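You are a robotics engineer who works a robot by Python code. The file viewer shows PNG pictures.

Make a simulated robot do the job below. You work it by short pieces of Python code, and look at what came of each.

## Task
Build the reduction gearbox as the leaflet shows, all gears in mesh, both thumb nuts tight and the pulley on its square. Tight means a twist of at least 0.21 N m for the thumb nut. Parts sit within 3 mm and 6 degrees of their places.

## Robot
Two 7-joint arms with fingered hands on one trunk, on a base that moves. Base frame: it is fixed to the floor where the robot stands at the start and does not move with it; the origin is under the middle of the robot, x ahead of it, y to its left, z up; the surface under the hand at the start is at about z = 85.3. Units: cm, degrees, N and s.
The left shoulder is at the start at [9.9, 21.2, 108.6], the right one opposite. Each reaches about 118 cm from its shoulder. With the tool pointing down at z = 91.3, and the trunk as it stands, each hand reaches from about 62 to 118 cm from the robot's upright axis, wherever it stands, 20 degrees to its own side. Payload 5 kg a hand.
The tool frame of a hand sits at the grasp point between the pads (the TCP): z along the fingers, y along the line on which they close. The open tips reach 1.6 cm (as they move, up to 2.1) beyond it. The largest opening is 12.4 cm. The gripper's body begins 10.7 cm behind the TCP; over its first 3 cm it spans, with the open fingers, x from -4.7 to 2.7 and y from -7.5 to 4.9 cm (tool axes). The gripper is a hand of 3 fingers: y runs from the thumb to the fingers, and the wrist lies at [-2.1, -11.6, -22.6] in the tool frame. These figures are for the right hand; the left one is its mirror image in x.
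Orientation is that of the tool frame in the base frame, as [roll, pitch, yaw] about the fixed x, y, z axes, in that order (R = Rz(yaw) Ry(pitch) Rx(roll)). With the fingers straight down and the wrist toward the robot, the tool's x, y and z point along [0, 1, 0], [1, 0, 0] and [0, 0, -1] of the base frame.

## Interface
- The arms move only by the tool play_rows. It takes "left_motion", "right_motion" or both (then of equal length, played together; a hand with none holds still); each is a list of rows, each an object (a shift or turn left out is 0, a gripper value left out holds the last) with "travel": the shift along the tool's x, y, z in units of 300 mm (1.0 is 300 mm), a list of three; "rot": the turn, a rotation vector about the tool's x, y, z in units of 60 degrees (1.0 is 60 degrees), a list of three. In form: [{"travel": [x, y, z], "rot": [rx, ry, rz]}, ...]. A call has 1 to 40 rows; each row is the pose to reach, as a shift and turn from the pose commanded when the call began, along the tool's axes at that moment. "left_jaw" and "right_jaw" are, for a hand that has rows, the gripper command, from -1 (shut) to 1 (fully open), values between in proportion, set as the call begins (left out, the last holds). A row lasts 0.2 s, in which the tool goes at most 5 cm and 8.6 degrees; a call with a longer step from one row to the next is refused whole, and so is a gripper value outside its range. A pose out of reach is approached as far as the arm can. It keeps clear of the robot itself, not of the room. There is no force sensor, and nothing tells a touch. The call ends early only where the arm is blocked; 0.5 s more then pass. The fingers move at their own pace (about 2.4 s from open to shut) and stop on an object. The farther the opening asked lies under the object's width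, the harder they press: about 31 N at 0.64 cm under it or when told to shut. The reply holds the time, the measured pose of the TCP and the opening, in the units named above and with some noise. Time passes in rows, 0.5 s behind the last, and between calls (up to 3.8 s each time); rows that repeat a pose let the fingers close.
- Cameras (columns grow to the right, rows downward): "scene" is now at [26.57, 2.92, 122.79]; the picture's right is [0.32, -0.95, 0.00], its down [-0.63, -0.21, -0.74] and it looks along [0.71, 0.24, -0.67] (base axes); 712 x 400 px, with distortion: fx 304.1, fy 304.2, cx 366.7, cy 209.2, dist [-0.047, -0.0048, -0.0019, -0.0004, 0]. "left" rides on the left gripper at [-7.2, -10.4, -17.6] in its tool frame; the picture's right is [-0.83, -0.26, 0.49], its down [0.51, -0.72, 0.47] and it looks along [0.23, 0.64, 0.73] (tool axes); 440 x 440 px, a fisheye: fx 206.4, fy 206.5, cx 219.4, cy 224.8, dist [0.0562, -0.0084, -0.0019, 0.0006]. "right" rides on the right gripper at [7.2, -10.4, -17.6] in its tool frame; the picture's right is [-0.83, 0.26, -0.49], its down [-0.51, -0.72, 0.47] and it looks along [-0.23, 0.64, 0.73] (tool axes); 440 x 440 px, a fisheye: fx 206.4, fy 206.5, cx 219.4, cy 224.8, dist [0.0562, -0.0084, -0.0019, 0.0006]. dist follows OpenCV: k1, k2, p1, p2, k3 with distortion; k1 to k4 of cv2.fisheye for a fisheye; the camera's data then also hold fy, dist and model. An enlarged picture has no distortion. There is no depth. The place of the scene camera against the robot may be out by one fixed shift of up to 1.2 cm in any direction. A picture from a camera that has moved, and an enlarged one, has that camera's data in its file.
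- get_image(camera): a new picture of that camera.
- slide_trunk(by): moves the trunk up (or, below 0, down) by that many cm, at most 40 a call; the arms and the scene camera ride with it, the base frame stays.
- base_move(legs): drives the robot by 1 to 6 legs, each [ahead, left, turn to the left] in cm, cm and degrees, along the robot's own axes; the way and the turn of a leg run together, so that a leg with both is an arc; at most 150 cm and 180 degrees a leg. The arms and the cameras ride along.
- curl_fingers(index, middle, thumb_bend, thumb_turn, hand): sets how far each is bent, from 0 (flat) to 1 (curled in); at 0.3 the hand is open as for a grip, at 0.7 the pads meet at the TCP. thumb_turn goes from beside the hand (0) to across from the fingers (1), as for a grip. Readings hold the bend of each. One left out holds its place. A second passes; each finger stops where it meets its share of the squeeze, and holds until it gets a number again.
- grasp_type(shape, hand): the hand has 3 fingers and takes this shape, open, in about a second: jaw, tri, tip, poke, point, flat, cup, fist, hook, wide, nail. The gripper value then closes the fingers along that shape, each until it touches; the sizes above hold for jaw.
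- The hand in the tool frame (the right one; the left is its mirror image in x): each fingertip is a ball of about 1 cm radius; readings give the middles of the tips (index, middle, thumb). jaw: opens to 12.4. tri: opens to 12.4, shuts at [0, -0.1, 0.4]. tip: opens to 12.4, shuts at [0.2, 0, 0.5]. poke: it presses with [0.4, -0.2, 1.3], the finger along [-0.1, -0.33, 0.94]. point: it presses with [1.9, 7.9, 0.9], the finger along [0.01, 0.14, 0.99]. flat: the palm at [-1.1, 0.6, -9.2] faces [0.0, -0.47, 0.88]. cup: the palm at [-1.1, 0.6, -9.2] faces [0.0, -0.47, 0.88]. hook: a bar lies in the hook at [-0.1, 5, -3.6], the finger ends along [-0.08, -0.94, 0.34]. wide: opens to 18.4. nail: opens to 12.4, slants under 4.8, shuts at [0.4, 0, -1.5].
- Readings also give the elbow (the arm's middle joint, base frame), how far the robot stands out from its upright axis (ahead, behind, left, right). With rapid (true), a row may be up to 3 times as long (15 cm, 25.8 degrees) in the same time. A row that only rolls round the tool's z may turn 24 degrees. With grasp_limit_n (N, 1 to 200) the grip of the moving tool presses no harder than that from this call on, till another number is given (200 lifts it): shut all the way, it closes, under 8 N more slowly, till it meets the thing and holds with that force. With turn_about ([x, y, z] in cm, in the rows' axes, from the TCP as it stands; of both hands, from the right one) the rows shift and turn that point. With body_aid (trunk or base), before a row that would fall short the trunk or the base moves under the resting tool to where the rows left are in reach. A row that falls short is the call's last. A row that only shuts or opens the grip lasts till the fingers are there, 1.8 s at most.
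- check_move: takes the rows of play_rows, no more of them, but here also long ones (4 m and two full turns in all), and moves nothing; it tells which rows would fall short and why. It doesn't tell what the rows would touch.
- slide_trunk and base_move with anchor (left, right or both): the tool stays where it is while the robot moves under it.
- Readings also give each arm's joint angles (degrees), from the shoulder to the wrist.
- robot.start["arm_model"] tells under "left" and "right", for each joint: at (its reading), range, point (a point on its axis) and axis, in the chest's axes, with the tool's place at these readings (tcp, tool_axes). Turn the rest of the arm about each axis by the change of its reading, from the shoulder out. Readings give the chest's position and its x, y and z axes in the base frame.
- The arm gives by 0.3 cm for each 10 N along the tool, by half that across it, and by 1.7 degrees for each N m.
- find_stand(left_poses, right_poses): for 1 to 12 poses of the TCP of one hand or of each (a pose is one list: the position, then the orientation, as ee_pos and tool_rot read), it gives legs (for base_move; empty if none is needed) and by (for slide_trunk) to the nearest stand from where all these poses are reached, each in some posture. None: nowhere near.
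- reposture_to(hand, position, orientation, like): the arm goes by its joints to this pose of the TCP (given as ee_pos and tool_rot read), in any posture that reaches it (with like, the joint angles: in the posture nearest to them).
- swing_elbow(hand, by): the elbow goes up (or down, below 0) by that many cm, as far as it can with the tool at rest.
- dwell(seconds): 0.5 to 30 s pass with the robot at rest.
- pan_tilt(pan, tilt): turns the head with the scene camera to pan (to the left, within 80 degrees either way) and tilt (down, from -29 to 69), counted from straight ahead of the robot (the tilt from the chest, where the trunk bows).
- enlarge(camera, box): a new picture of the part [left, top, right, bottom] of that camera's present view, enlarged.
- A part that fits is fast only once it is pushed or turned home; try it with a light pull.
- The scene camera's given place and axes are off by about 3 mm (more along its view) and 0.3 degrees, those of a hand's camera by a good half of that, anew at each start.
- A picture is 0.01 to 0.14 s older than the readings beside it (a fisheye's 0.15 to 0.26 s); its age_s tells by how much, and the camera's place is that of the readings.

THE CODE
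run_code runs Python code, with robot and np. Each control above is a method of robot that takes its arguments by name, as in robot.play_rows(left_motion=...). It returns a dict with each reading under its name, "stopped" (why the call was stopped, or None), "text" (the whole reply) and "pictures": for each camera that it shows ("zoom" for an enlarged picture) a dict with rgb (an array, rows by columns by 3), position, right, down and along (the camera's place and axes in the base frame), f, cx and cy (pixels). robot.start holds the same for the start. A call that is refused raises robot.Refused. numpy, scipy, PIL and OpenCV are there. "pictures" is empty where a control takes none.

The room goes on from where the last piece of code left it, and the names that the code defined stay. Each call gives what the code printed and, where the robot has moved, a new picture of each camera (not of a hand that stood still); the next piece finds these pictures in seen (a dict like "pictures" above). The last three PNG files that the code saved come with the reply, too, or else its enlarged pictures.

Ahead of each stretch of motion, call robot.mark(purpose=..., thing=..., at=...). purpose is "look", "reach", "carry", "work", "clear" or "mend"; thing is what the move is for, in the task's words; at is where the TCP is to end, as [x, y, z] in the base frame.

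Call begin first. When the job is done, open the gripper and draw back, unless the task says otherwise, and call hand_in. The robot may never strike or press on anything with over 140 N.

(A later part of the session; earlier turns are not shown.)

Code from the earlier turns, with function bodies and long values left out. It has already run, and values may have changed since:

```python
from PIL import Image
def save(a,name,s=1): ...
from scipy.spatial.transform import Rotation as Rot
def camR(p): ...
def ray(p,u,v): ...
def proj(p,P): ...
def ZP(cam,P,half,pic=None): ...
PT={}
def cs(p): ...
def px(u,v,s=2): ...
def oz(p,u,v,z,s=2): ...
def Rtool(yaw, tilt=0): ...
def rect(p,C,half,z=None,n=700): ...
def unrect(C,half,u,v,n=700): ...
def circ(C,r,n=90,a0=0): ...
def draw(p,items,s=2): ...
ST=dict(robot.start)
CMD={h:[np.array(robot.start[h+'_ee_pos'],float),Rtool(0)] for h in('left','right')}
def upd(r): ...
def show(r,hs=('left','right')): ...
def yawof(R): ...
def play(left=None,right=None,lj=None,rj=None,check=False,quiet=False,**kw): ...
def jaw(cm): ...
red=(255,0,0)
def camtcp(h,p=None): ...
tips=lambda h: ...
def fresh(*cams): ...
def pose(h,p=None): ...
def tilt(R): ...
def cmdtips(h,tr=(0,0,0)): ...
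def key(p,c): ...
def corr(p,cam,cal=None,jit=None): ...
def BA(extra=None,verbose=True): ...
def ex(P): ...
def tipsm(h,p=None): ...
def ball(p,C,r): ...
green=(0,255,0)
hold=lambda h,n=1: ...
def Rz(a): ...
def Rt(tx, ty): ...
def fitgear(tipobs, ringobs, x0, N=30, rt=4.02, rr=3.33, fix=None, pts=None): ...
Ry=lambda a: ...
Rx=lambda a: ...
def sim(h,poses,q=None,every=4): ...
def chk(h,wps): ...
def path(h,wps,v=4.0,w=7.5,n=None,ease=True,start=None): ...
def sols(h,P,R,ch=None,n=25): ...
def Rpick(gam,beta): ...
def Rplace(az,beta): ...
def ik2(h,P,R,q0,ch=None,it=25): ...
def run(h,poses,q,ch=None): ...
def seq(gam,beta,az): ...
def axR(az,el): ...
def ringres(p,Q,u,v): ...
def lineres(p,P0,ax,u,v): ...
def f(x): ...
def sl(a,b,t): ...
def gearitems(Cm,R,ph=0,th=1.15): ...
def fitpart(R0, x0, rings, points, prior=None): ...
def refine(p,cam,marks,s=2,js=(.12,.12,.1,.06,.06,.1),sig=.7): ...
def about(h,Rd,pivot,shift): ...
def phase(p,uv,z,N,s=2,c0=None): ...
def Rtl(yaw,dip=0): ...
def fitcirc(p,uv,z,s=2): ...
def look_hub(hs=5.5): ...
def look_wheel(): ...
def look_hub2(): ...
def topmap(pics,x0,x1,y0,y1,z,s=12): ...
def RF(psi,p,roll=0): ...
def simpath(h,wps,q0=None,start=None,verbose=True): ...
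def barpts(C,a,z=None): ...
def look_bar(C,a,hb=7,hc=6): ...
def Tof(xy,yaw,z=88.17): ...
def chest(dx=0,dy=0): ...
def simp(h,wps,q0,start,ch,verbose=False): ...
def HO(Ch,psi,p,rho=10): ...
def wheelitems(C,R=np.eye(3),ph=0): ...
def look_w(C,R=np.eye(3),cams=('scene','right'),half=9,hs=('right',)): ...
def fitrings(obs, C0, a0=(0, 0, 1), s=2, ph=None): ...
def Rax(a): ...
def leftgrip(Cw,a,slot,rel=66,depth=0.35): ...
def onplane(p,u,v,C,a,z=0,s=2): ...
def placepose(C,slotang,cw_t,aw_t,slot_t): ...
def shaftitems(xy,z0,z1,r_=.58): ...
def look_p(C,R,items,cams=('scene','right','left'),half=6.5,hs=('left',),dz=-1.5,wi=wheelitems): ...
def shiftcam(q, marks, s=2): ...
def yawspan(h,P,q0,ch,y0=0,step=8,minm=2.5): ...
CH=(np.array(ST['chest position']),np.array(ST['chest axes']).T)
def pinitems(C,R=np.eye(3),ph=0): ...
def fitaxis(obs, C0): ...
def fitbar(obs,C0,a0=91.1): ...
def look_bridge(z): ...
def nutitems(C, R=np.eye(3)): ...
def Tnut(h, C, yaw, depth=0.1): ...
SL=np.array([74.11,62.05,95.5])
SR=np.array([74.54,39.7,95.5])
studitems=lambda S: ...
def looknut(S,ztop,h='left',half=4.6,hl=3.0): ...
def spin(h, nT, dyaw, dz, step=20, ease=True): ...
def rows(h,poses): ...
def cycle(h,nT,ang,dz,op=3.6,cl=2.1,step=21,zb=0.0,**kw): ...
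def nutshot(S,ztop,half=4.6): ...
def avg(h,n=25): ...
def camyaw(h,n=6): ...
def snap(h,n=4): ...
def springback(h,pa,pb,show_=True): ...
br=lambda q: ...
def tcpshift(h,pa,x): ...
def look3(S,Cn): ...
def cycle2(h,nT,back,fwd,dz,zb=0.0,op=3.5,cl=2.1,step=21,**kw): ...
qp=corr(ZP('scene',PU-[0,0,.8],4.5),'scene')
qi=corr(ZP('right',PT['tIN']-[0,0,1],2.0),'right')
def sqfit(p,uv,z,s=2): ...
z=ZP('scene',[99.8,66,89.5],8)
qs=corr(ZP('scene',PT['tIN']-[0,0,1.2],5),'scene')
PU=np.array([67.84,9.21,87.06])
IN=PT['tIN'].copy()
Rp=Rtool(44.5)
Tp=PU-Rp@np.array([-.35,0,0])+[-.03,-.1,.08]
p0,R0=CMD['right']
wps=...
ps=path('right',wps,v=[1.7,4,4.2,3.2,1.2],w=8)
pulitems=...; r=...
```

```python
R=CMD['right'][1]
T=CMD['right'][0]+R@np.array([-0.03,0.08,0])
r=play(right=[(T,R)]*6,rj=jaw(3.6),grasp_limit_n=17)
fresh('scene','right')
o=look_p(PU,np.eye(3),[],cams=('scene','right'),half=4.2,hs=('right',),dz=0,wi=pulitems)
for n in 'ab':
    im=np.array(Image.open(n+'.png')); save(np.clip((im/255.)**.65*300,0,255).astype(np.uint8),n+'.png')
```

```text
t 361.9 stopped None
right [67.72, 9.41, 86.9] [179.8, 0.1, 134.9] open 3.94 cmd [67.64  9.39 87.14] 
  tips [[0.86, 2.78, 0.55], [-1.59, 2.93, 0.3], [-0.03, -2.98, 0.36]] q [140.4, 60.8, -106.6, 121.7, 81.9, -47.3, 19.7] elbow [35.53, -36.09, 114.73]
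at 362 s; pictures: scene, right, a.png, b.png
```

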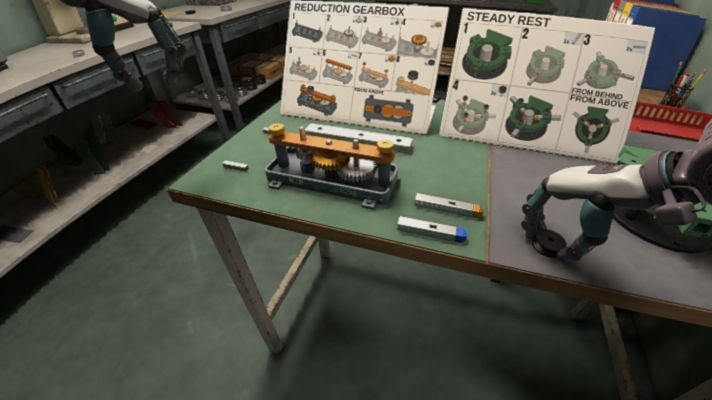

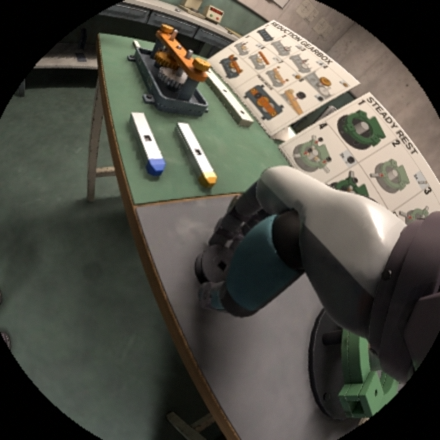

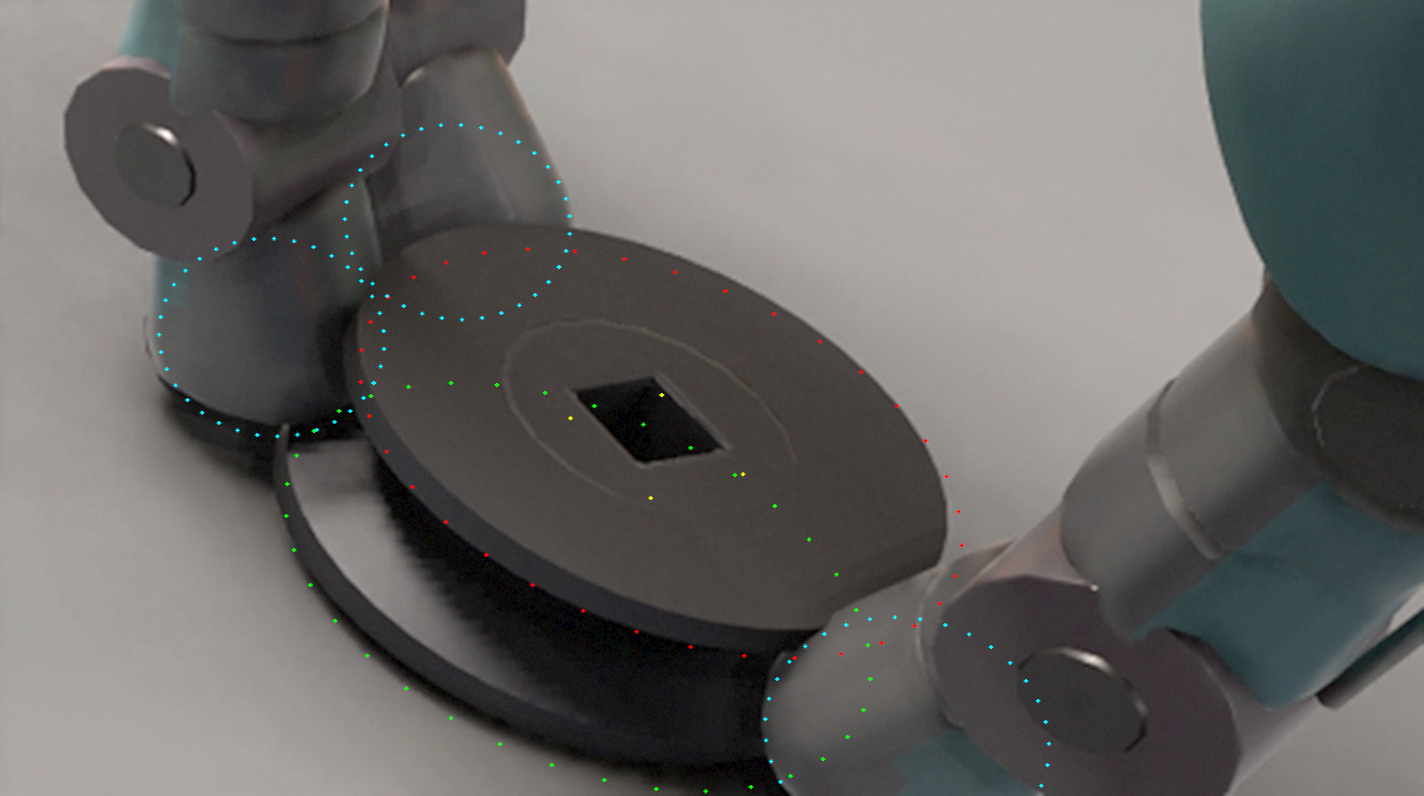

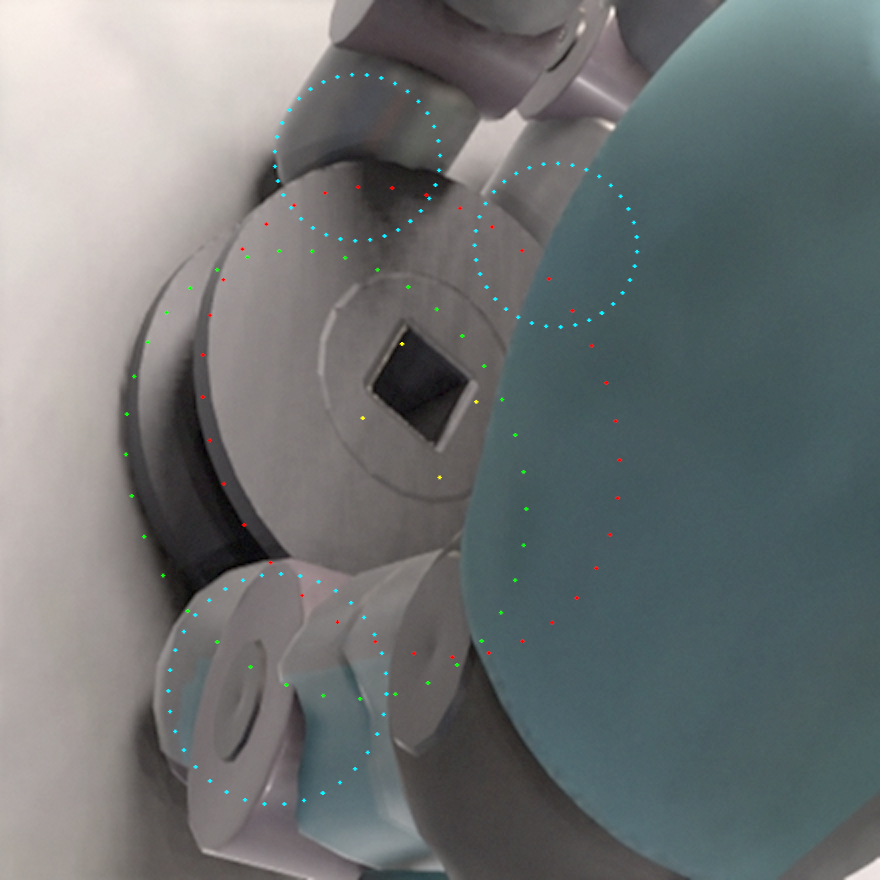

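```python
p0,R0=CMD['right']
Th=np.array([74.15,56.7,99.0]); Rh=Rtool(0)
wps=[(p0+[0,0,1.8],R0),(p0+[0.2,2.0,8.5],Rtool(42)),(np.array([69.0,24,100.2]),Rtool(30)),(np.array([72.8,49,100.8]),Rtool(6)),(Th,Rh)]
ps=path('right',wps,v=[0.9,3.0,4.2,4.4,3.0])
r=play(right=ps,check=True)
def lookpul(C,ang=-9.5,R=np.eye(3),g=.65):
    fresh('scene','right','left'); out=[]
    sq=[(circ(IN,.396,4,-9.5+45),(255,0,255)),(circ(IN-[0,0,.22],.566,4,-9.5+45),(255,0,255))]
    for cn,n,half,dz in(('scene','a',5.2,-1.5),('right','b',3.4,-.3),('left','c',3.6,-1.4)):
        q=corr(ZP(cn,np.array(C)+[0,0,dz],half),cn); out.append(q)
        q2=dict(q); q2['rgb']=np.clip((q['rgb']/255.)**g*290,0,255).astype(np.uint8)
        save(draw(q2,pulitems(C,R,ang)+sq),n+'.png')
    return out
if 'every row' in r['text']:
    robot.mark(purpose='carry',thing='pulley',at=[float(x) for x in Th])
    r=play(right=ps)
    Cp=np.array(ST['right_ee_pos'])+Rh@np.array([-.42,.25,-.2]); print(Cp)
    qs,qr,ql=lookpul(Cp)
```

```text
18 every row is in reach
right fingertips at the last pose, as now bent (base frame): [[76.7, 57.7, 98.4], [76.8, 55.2, 98.5], [70.9, 56.8, 98.5]]
t 366.0 stopped None
right [73.85, 56.67, 98.96] [-180.0, 0.1, 90.5] open 3.88 cmd [74.15 56.7  99.  ] 
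  tips [[0.82, 2.82, 0.49], [-1.62, 2.87, 0.35], [-0.07, -3.12, 0.39]] q [142.6, -4.0, -93.5, 82.6, 70.0, -85.3, 87.4] elbow [55.64, 10.62, 122.41]
[74.1  56.25 99.16]
at 366 s; pictures: scene, right, a.png, b.png, c.png
```

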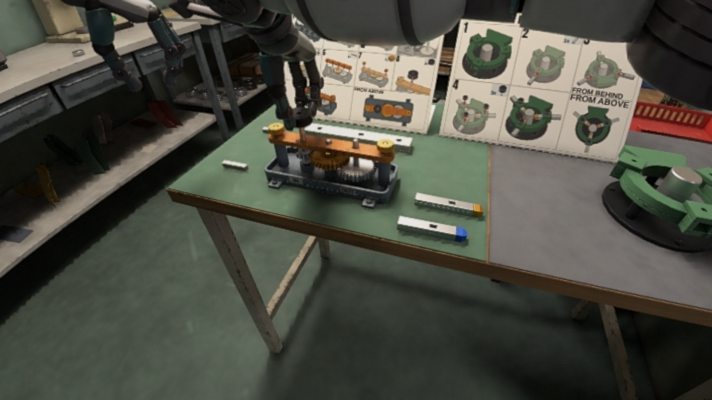

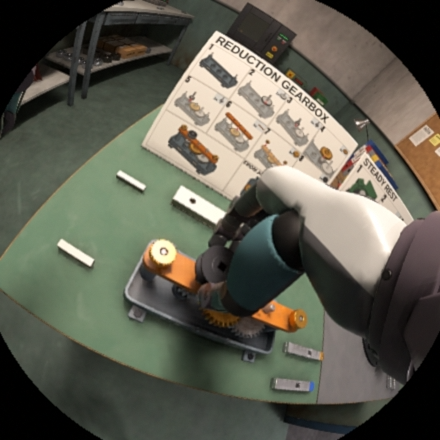

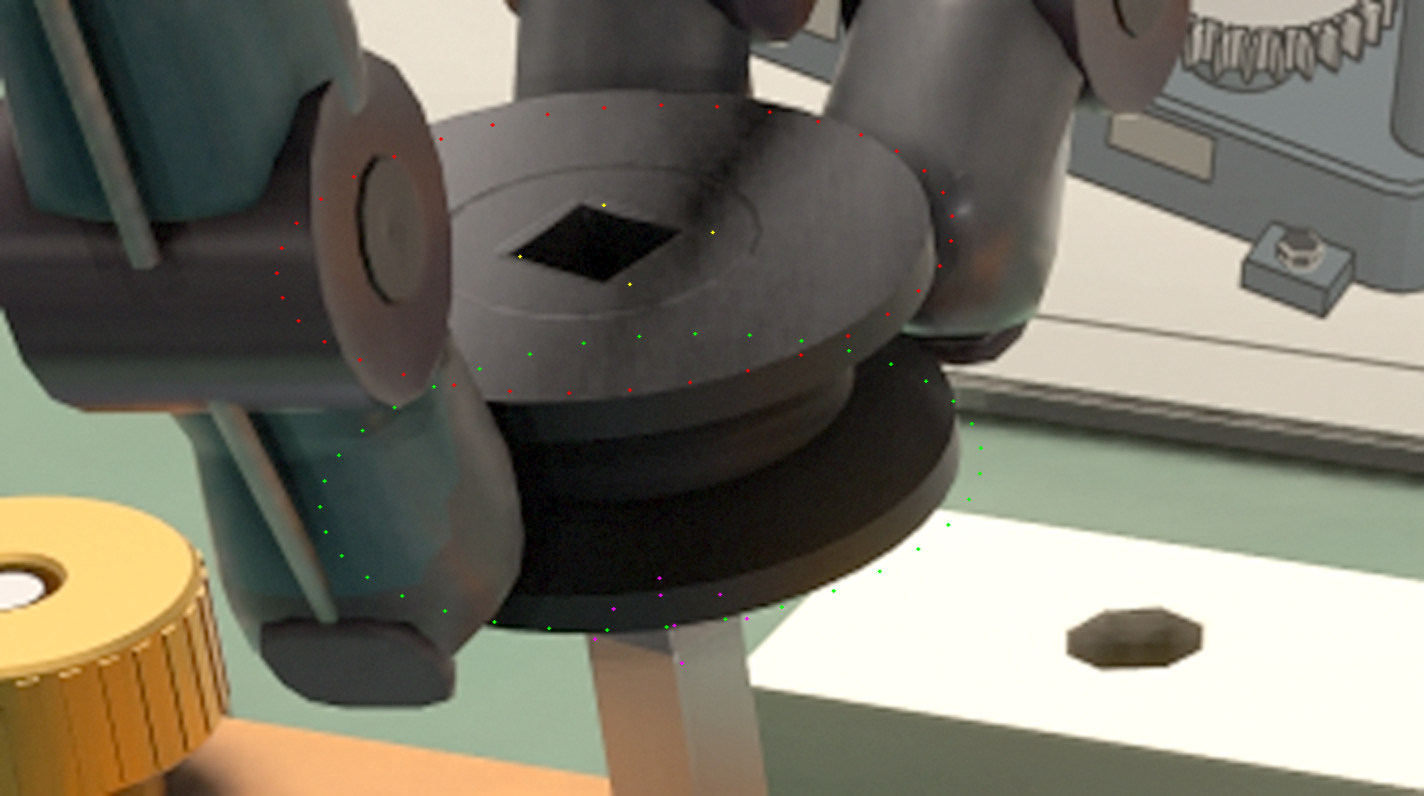

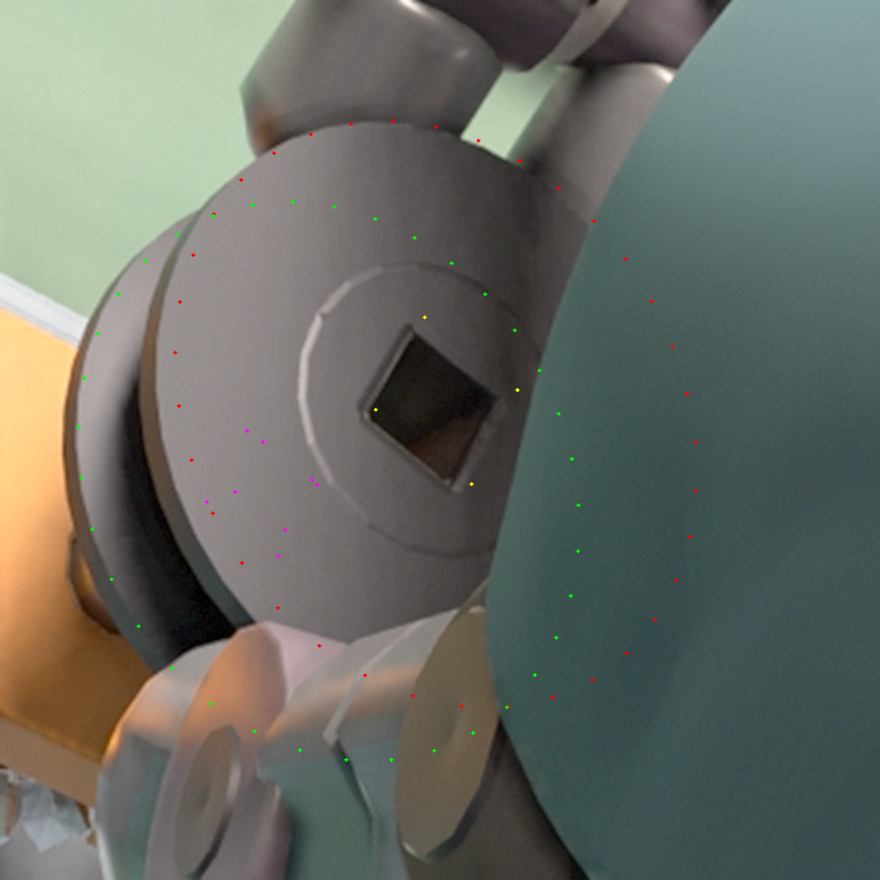

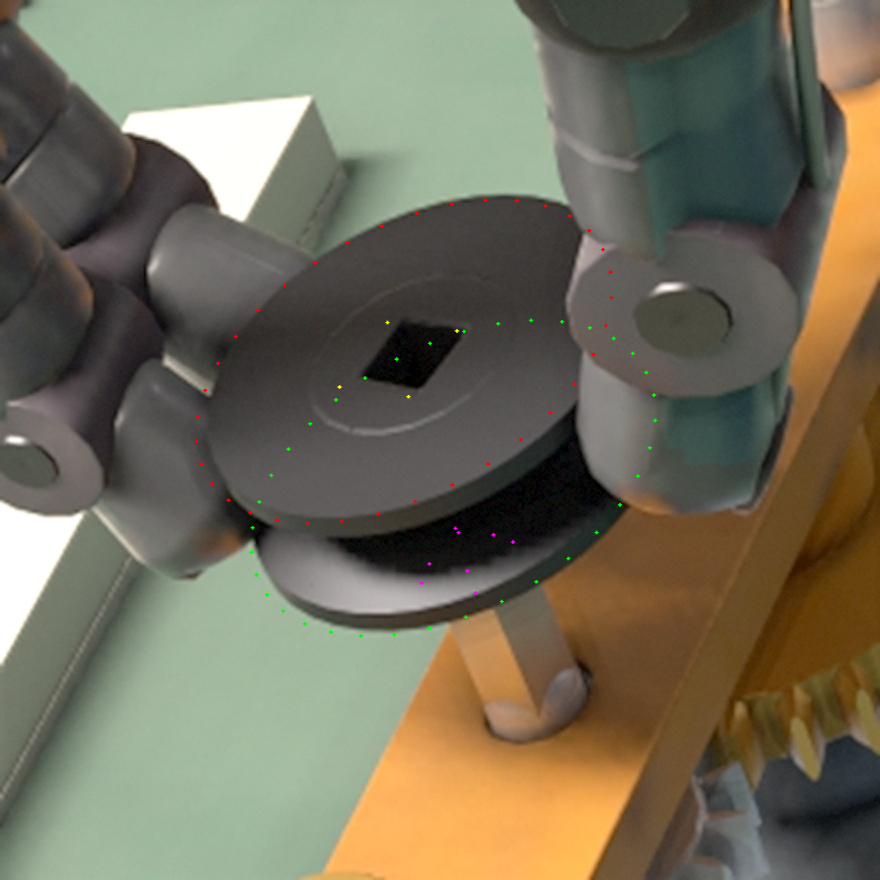

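```python
cor=lambda az,rr,z: tuple(IN+[rr*np.cos(np.radians(az)),rr*np.sin(np.radians(az)),z])
qs2=shiftcam(qs,{'studL':(10,591),cor(215.5,.566,-.22):(676,655)})
ql2=shiftcam(ql,{(74.23,56.37,93.7):(538,701)})
obs=[(qs2,0,2.4,[(445,118),(520,98),(600,90),(700,92),(790,107),(860,135),(912,175),(931,225),(905,285),(850,330),(760,372),(650,395),(540,402)]),
     (qs2,-1.79,2.4,[(500,626),(580,632),(680,625),(780,603),(860,568),(925,520),(958,465)]),
     (ql2,0,2.4,[(208,430),(222,365),(270,300),(340,245),(420,208),(500,195),(565,207),(225,490),(280,516),(350,516),(430,492),(510,450),(570,405)]),
     (ql2,-1.79,2.4,[(262,565),(290,607),(350,628),(420,627),(500,602),(570,560),(615,515)])]
Cm,am=fitrings(obs,Cp); print('bottom',Cm-1.79*am)
obs2=obs+[(qr,0,2.4,[(158,390),(160,320),(185,240),(240,172),(310,133),(380,121),(450,132),(520,163),(580,213),(170,470),(205,555),(250,618)]),
          (qr,-1.79,2.4,[(64,430),(80,340),(130,260),(190,213),(75,530),(110,610),(150,668)])]
Cm2,am2=fitrings(obs2,Cp); print('bottom',Cm2-1.79*am2)
def sqang(p,uv,C,a):
    Q=np.array([onplane(p,*q,C,a) for q in uv]); c=Q.mean(0)
    Rl=Rot.align_vectors([[0,0,1]],[a])[0].as_matrix(); Q=(Q-c)@Rl.T; d=np.roll(Q,-1,0)-Q
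    an=np.degrees(np.arctan2(d[:,1],d[:,0])); an=(an+45)%90-45
    print('centre',np.round(c,2),'sides',np.round(np.linalg.norm(d,axis=1),2),'angles',np.round(an,1),'mean',round(an.mean(),1))
sqang(qr,[(409,323),(504,396),(457,494),(358,411)],Cm2,am2)
sqang(qr,[(414,333),(497,397),(452,483),(369,410)],Cm2-.05*am2,am2)
sqang(qs2,[(511,254),(583,204),(682,232),(603,283)],Cm2-.02*am2,am2)
sqang(ql2,[(362,380),(404,320),(466,329),(421,388)],Cm2-.02*am2,am2)
qn=corr(ZP('right',SL,2.2),'right'); save(draw(qn,[(circ(SL,.3,10),red)]),'a.png')
```

```text
turn [ 0.08  0.03 -0.17] [-1.1 -0.6  1.2  0.7]
turn [-0.06  0.21  0.01] [-0. -0.]
C [74.07 56.22 99.22] axis [-0.02 -0.02  1.  ] tilt 1.7 rms 0.065
bottom [74.11 56.25 97.43]
C [73.97 56.31 99.22] axis [-0.03 -0.03  1.  ] tilt 2.4 rms 0.077
bottom [74.03 56.36 97.43]
centre [73.94 56.38 99.22] sides [0.99 0.98 1.03 0.93] angles [ -7.7  -8.4 -10.8 -10.7] mean -9.4
centre [73.98 56.36 99.17] sides [0.87 0.89 0.88 0.82] angles [ -7.8 -10.2 -12.4 -11. ] mean -10.3
centre [73.9  56.28 99.2 ] sides [0.87 0.88 0.9  0.84] angles [ -8.2  -9.6 -11.  -11.8] mean -10.1
centre [74.08 56.18 99.2 ] sides [0.93 0.86 0.9  0.81] angles [-5.8 -9.5 -8.9 -8.1] mean -8.1
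at 366 s; pictures: a.png
```

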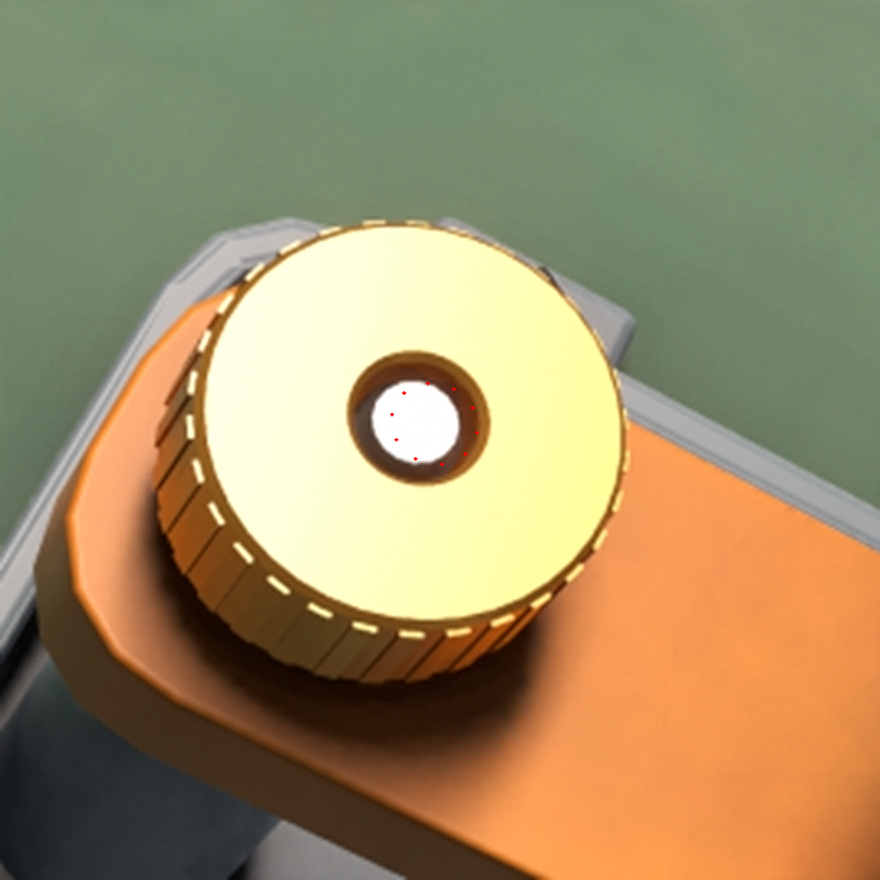

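```python
qr2=shiftcam(qn,{'studL':(415,422)})
Rfix=camR(qr2)@camR(qn).T
def applyturn(q,qa,qb):
    W=camR(qb).T@camR(qa)   # world turn
    p=dict(q); p['right'],p['down'],p['along']=(W@camR(q).T).T; return p
qr3=applyturn(qr,qn,qr2)
qlw=corr(ZP('left',[74.2,57.5,95.5],7.0),'left')
it=[(circ(SL,.3,10),red),(circ([74.23,56.37,93.7],.62,14),green),(circ(PT['tMID'],.3,10),red),(circ(PT['tOUT'],.3,10),red),(circ(SR,.3,10),red)]
save(draw(qlw,it),'a.png')
qlz=corr(ZP('left',[74.23,56.37,94.2],1.6),'left'); save(draw(qlz,it+[(np.array([cor(az,.566,z) for az in(35.5,125.5,215.5) for z in(-1,-1.5,-2,-2.3)]),red)]),'b.png')
qlz2=corr(ZP('left',SL,1.6),'left'); save(draw(qlz2,it),'c.png')
```

```text
turn [ 0.03 -0.33  0.  ] [0. 0.]
at 366 s; pictures: a.png, b.png, c.png
```

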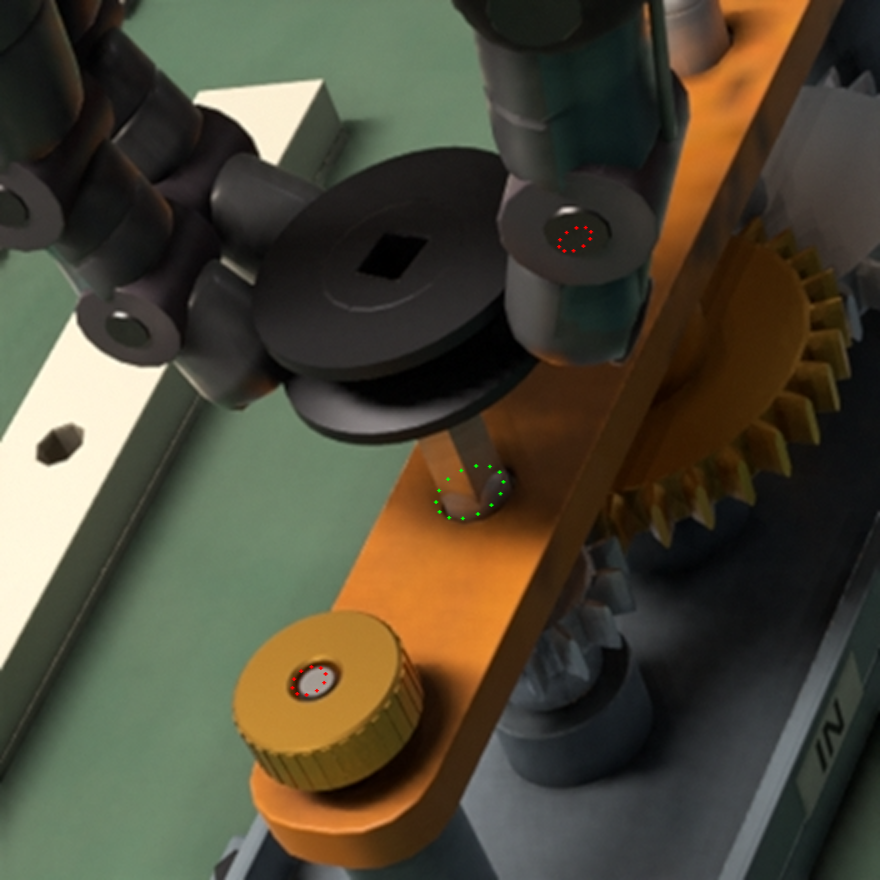

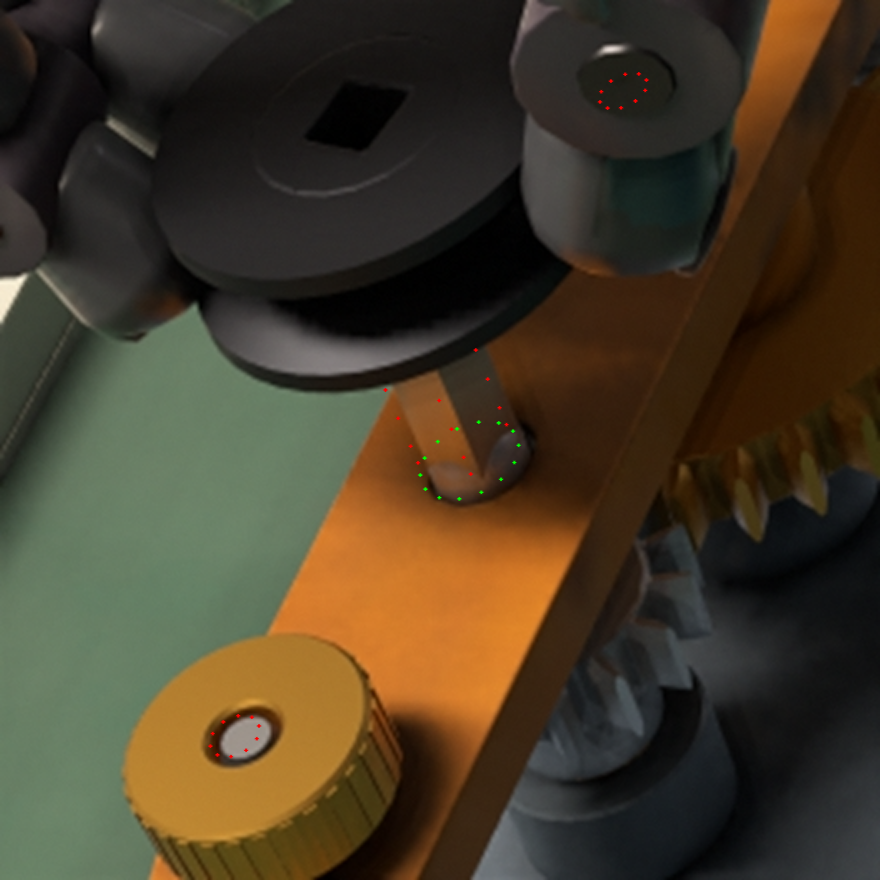

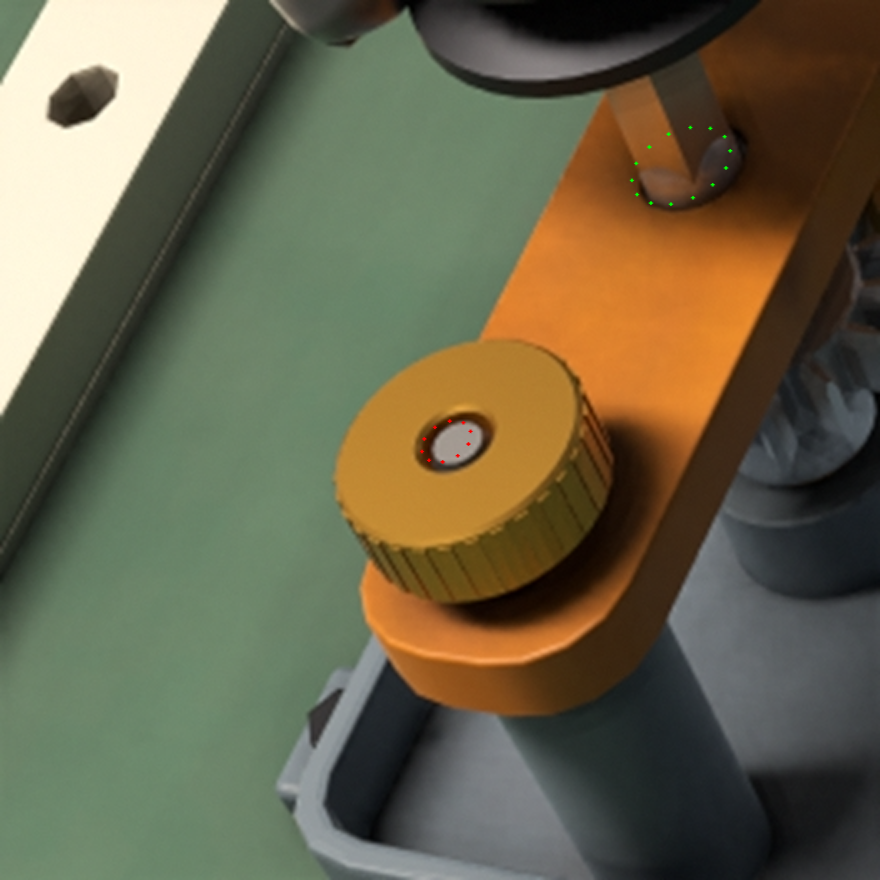

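```python
ql3=applyturn(ql,qlz2,shiftcam(qlz2,{'studL':(457,443)}))
obs3=[(ql3 if p is ql2 else qr3 if p is qr else p,z,r_,uv) for p,z,r_,uv in obs2]
Cm2,am2=fitrings(obs3,Cp); print('bottom',Cm2-1.79*am2)
sqang(qr3,[(409,323),(504,396),(457,494),(358,411)],Cm2,am2)
sqang(qs2,[(511,254),(583,204),(682,232),(603,283)],Cm2-.02*am2,am2)
sqang(ql3,[(362,380),(404,320),(466,329),(421,388)],Cm2-.02*am2,am2)
# triangulate hole centre
def tri(obs):
    A=np.zeros((3,3));b=np.zeros(3)
    for p,uv in obs:
        o_,d=ray(p,*px(*uv,2)); d=d/np.linalg.norm(d); M=np.eye(3)-np.outer(d,d); A+=M;b+=M@o_
    X=np.linalg.solve(A,b); print(X,[np.round(proj(p,X)*2-np.array(uv),1) for p,uv in obs]); return X
tri([(qr3,(432,406)),(qs2,(595,243)),(ql3,(413,354))])
Rl=Rot.align_vectors([am2],[[0,0,1]])[0].as_matrix()
for q,n in((qs2,'a'),(qr3,'b'),(ql3,'c')):
    q2=dict(q); q2['rgb']=np.clip((q['rgb']/255.)**.65*290,0,255).astype(np.uint8); save(draw(q2,pulitems(Cm2,Rl,-9.5)),n+'.png')
```

```text
turn [-0.05  0.19  0.  ] [-0. -0.]
C [74.01 56.25 99.23] axis [-0.04 -0.01  1.  ] tilt 2.2 rms 0.054
bottom [74.07 56.27 97.44]
centre [74.   56.25 99.23] sides [0.99 0.98 1.03 0.93] angles [ -8.2  -8.5 -11.3 -10.8] mean -9.7
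centre [73.9  56.27 99.2 ] sides [0.86 0.89 0.89 0.85] angles [ -8.6 -10.7 -11.5 -12.8] mean -10.9
centre [74.06 56.19 99.21] sides [0.92 0.85 0.89 0.8 ] angles [-6.5 -9.2 -9.6 -7.8] mean -8.3
[73.97 56.27 99.23] [array([-2.2,  0.6]), array([ 3.8, -8.8]), array([2.3, 3.1])]
at 366 s; pictures: a.png, b.png, c.png
```

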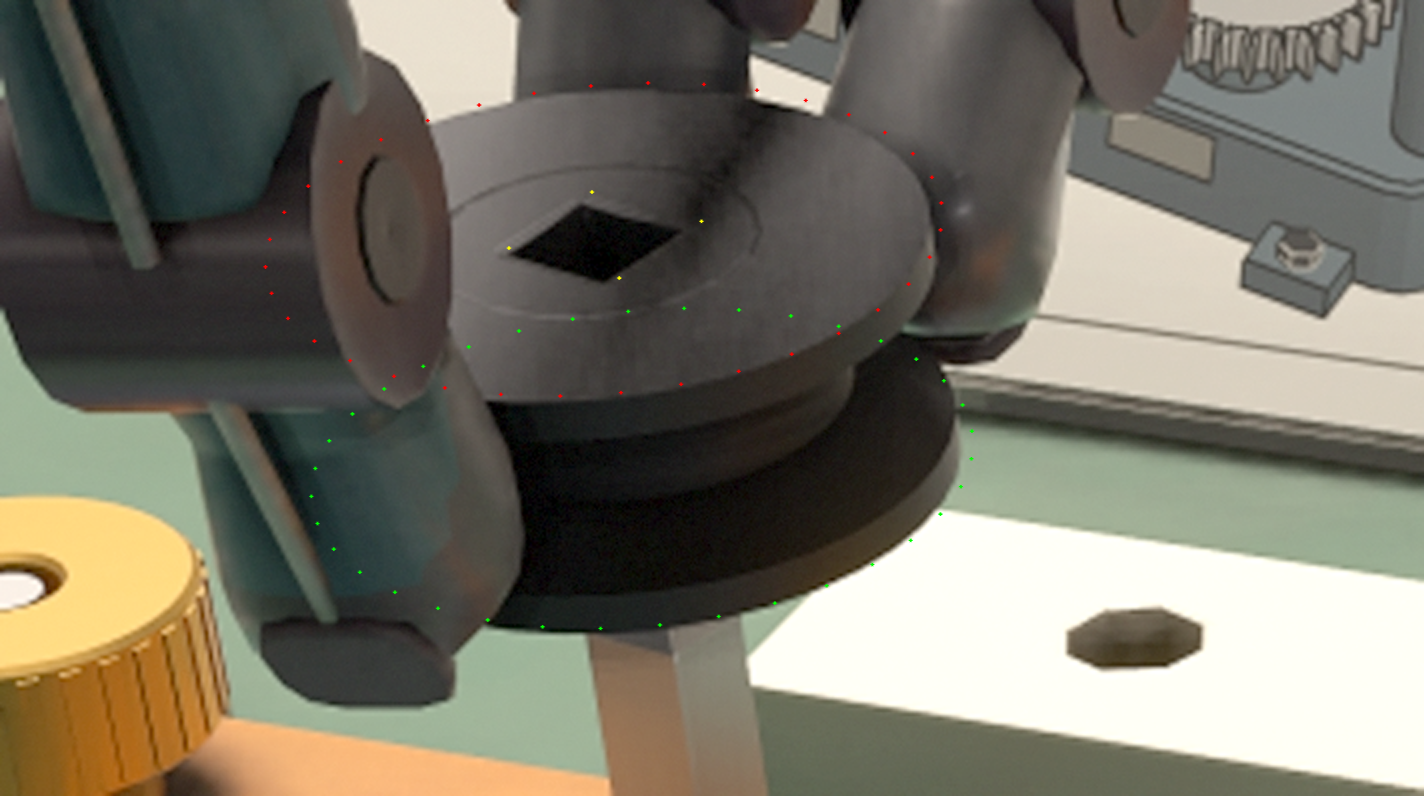

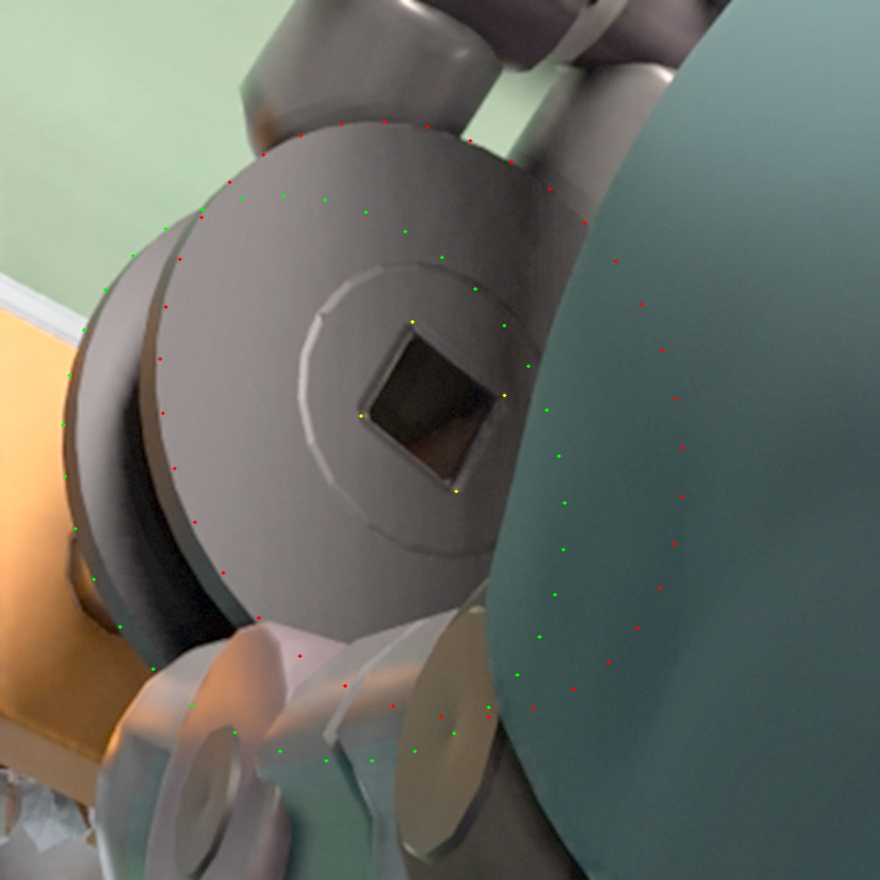

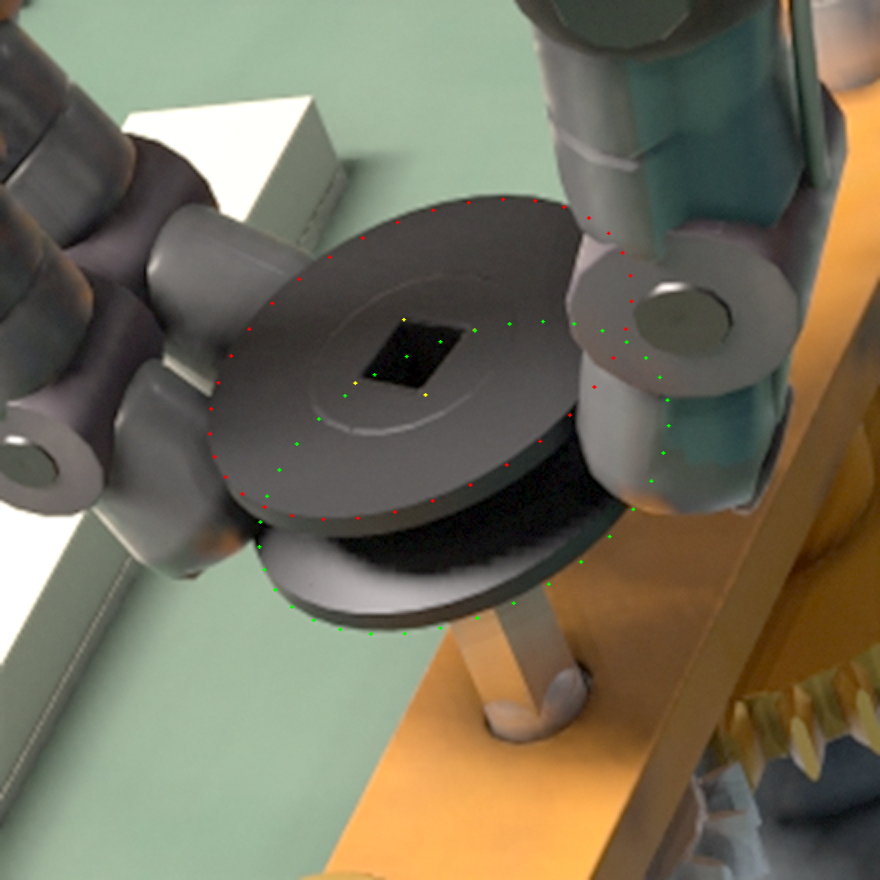

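```python
p0,R0=CMD['right']
off=np.array(ST['right_ee_pos'])-p0
B=np.array([74.06,56.28,97.42])
Rd=Rot.align_vectors([[0,0,1]],[[-.037,-.01,1]])[0].as_matrix()
T1,R1=about('right',Rd,B-off,[0.17,0.09,0])
robot.mark(purpose='carry',thing='pulley onto the input square',at=[float(x) for x in T1-[0,0,3.2]])
r=play(right=[(T1-[0,0,z],R1) for z in(.25,.6,.9,1.15,1.4,1.6)])
qs,qr,ql=lookpul([74.23,56.37,97.6])
```

```text
t 367.6 stopped None
right [74.04, 56.81, 97.39] [-178.2, 0.7, 90.5] open 3.8 cmd [74.38 56.81 97.4 ] 
  tips [[0.87, 2.68, 0.49], [-1.55, 2.78, 0.41], [-0.07, -3.12, 0.39]] q [141.2, -4.5, -93.7, 81.1, 70.6, -85.3, 86.2] elbow [55.8, 11.36, 121.19]
at 368 s; pictures: scene, right, a.png, b.png, c.png
```

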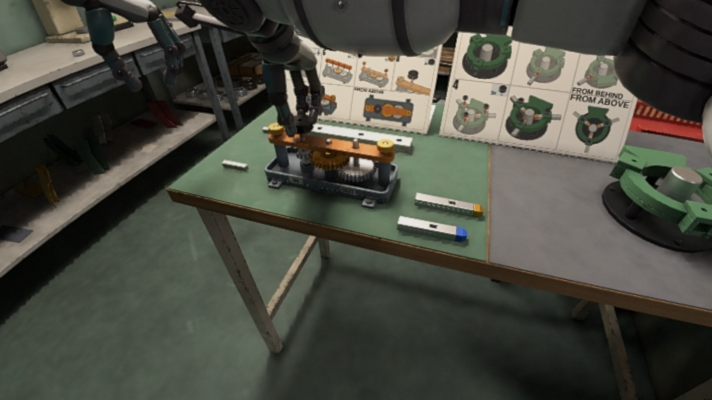

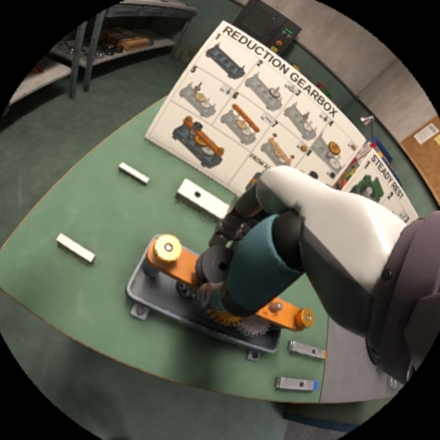

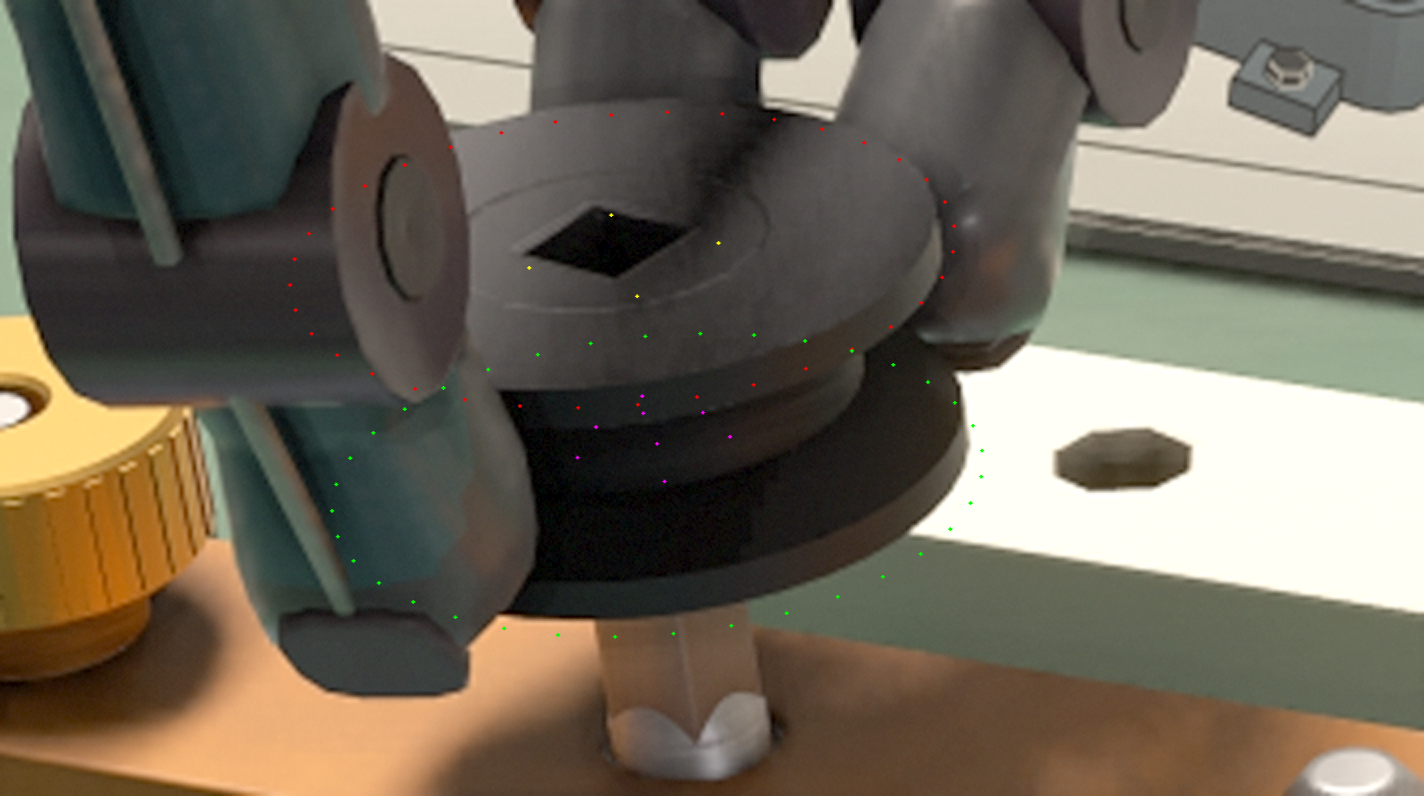

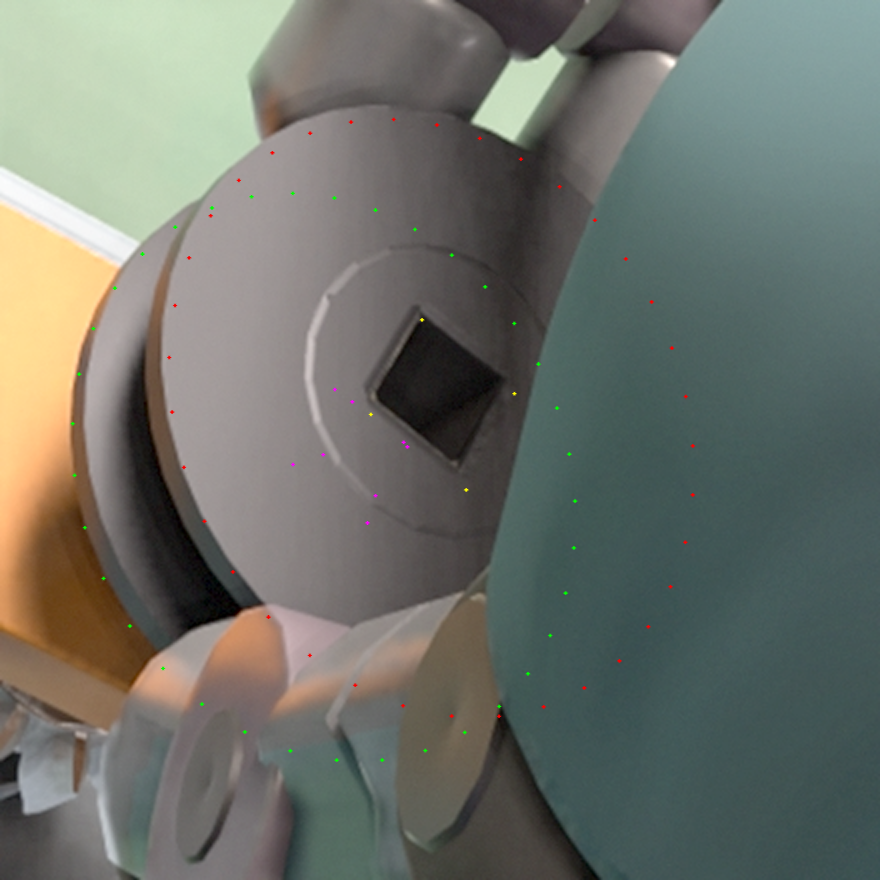

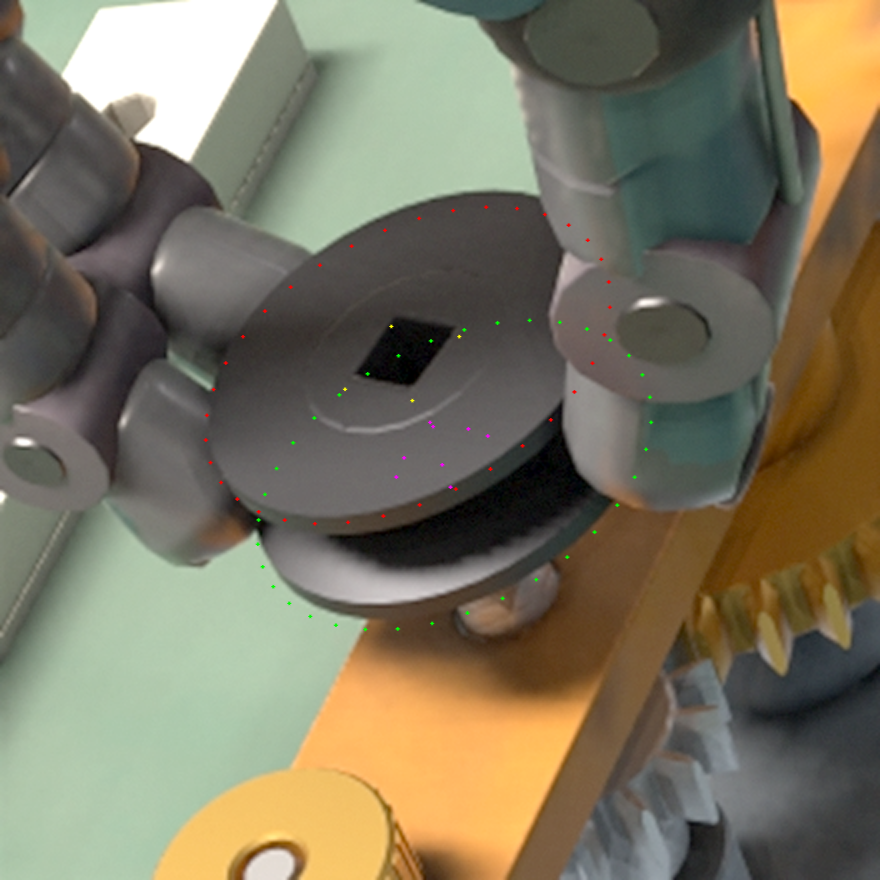

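```python
p0,R0=CMD['right']
r=play(right=[(p0-[0,0,z],R0) for z in(.3,.7,1.1,1.45,1.7,1.85)])
qs,qr,ql=lookpul([74.23,56.37,95.9])
```

```text
t 369.2 stopped None
right [74.05, 56.82, 95.32] [-178.3, 0.7, 90.5] open 3.91 cmd [74.38 56.81 95.55] 
  tips [[0.8, 2.71, 0.51], [-1.55, 2.78, 0.41], [0.02, -2.99, 0.29]] q [137.7, -4.4, -91.8, 81.6, 66.8, -87.0, 86.1] elbow [56.46, 11.2, 118.29]
at 369 s; pictures: scene, right, a.png, b.png, c.png
```

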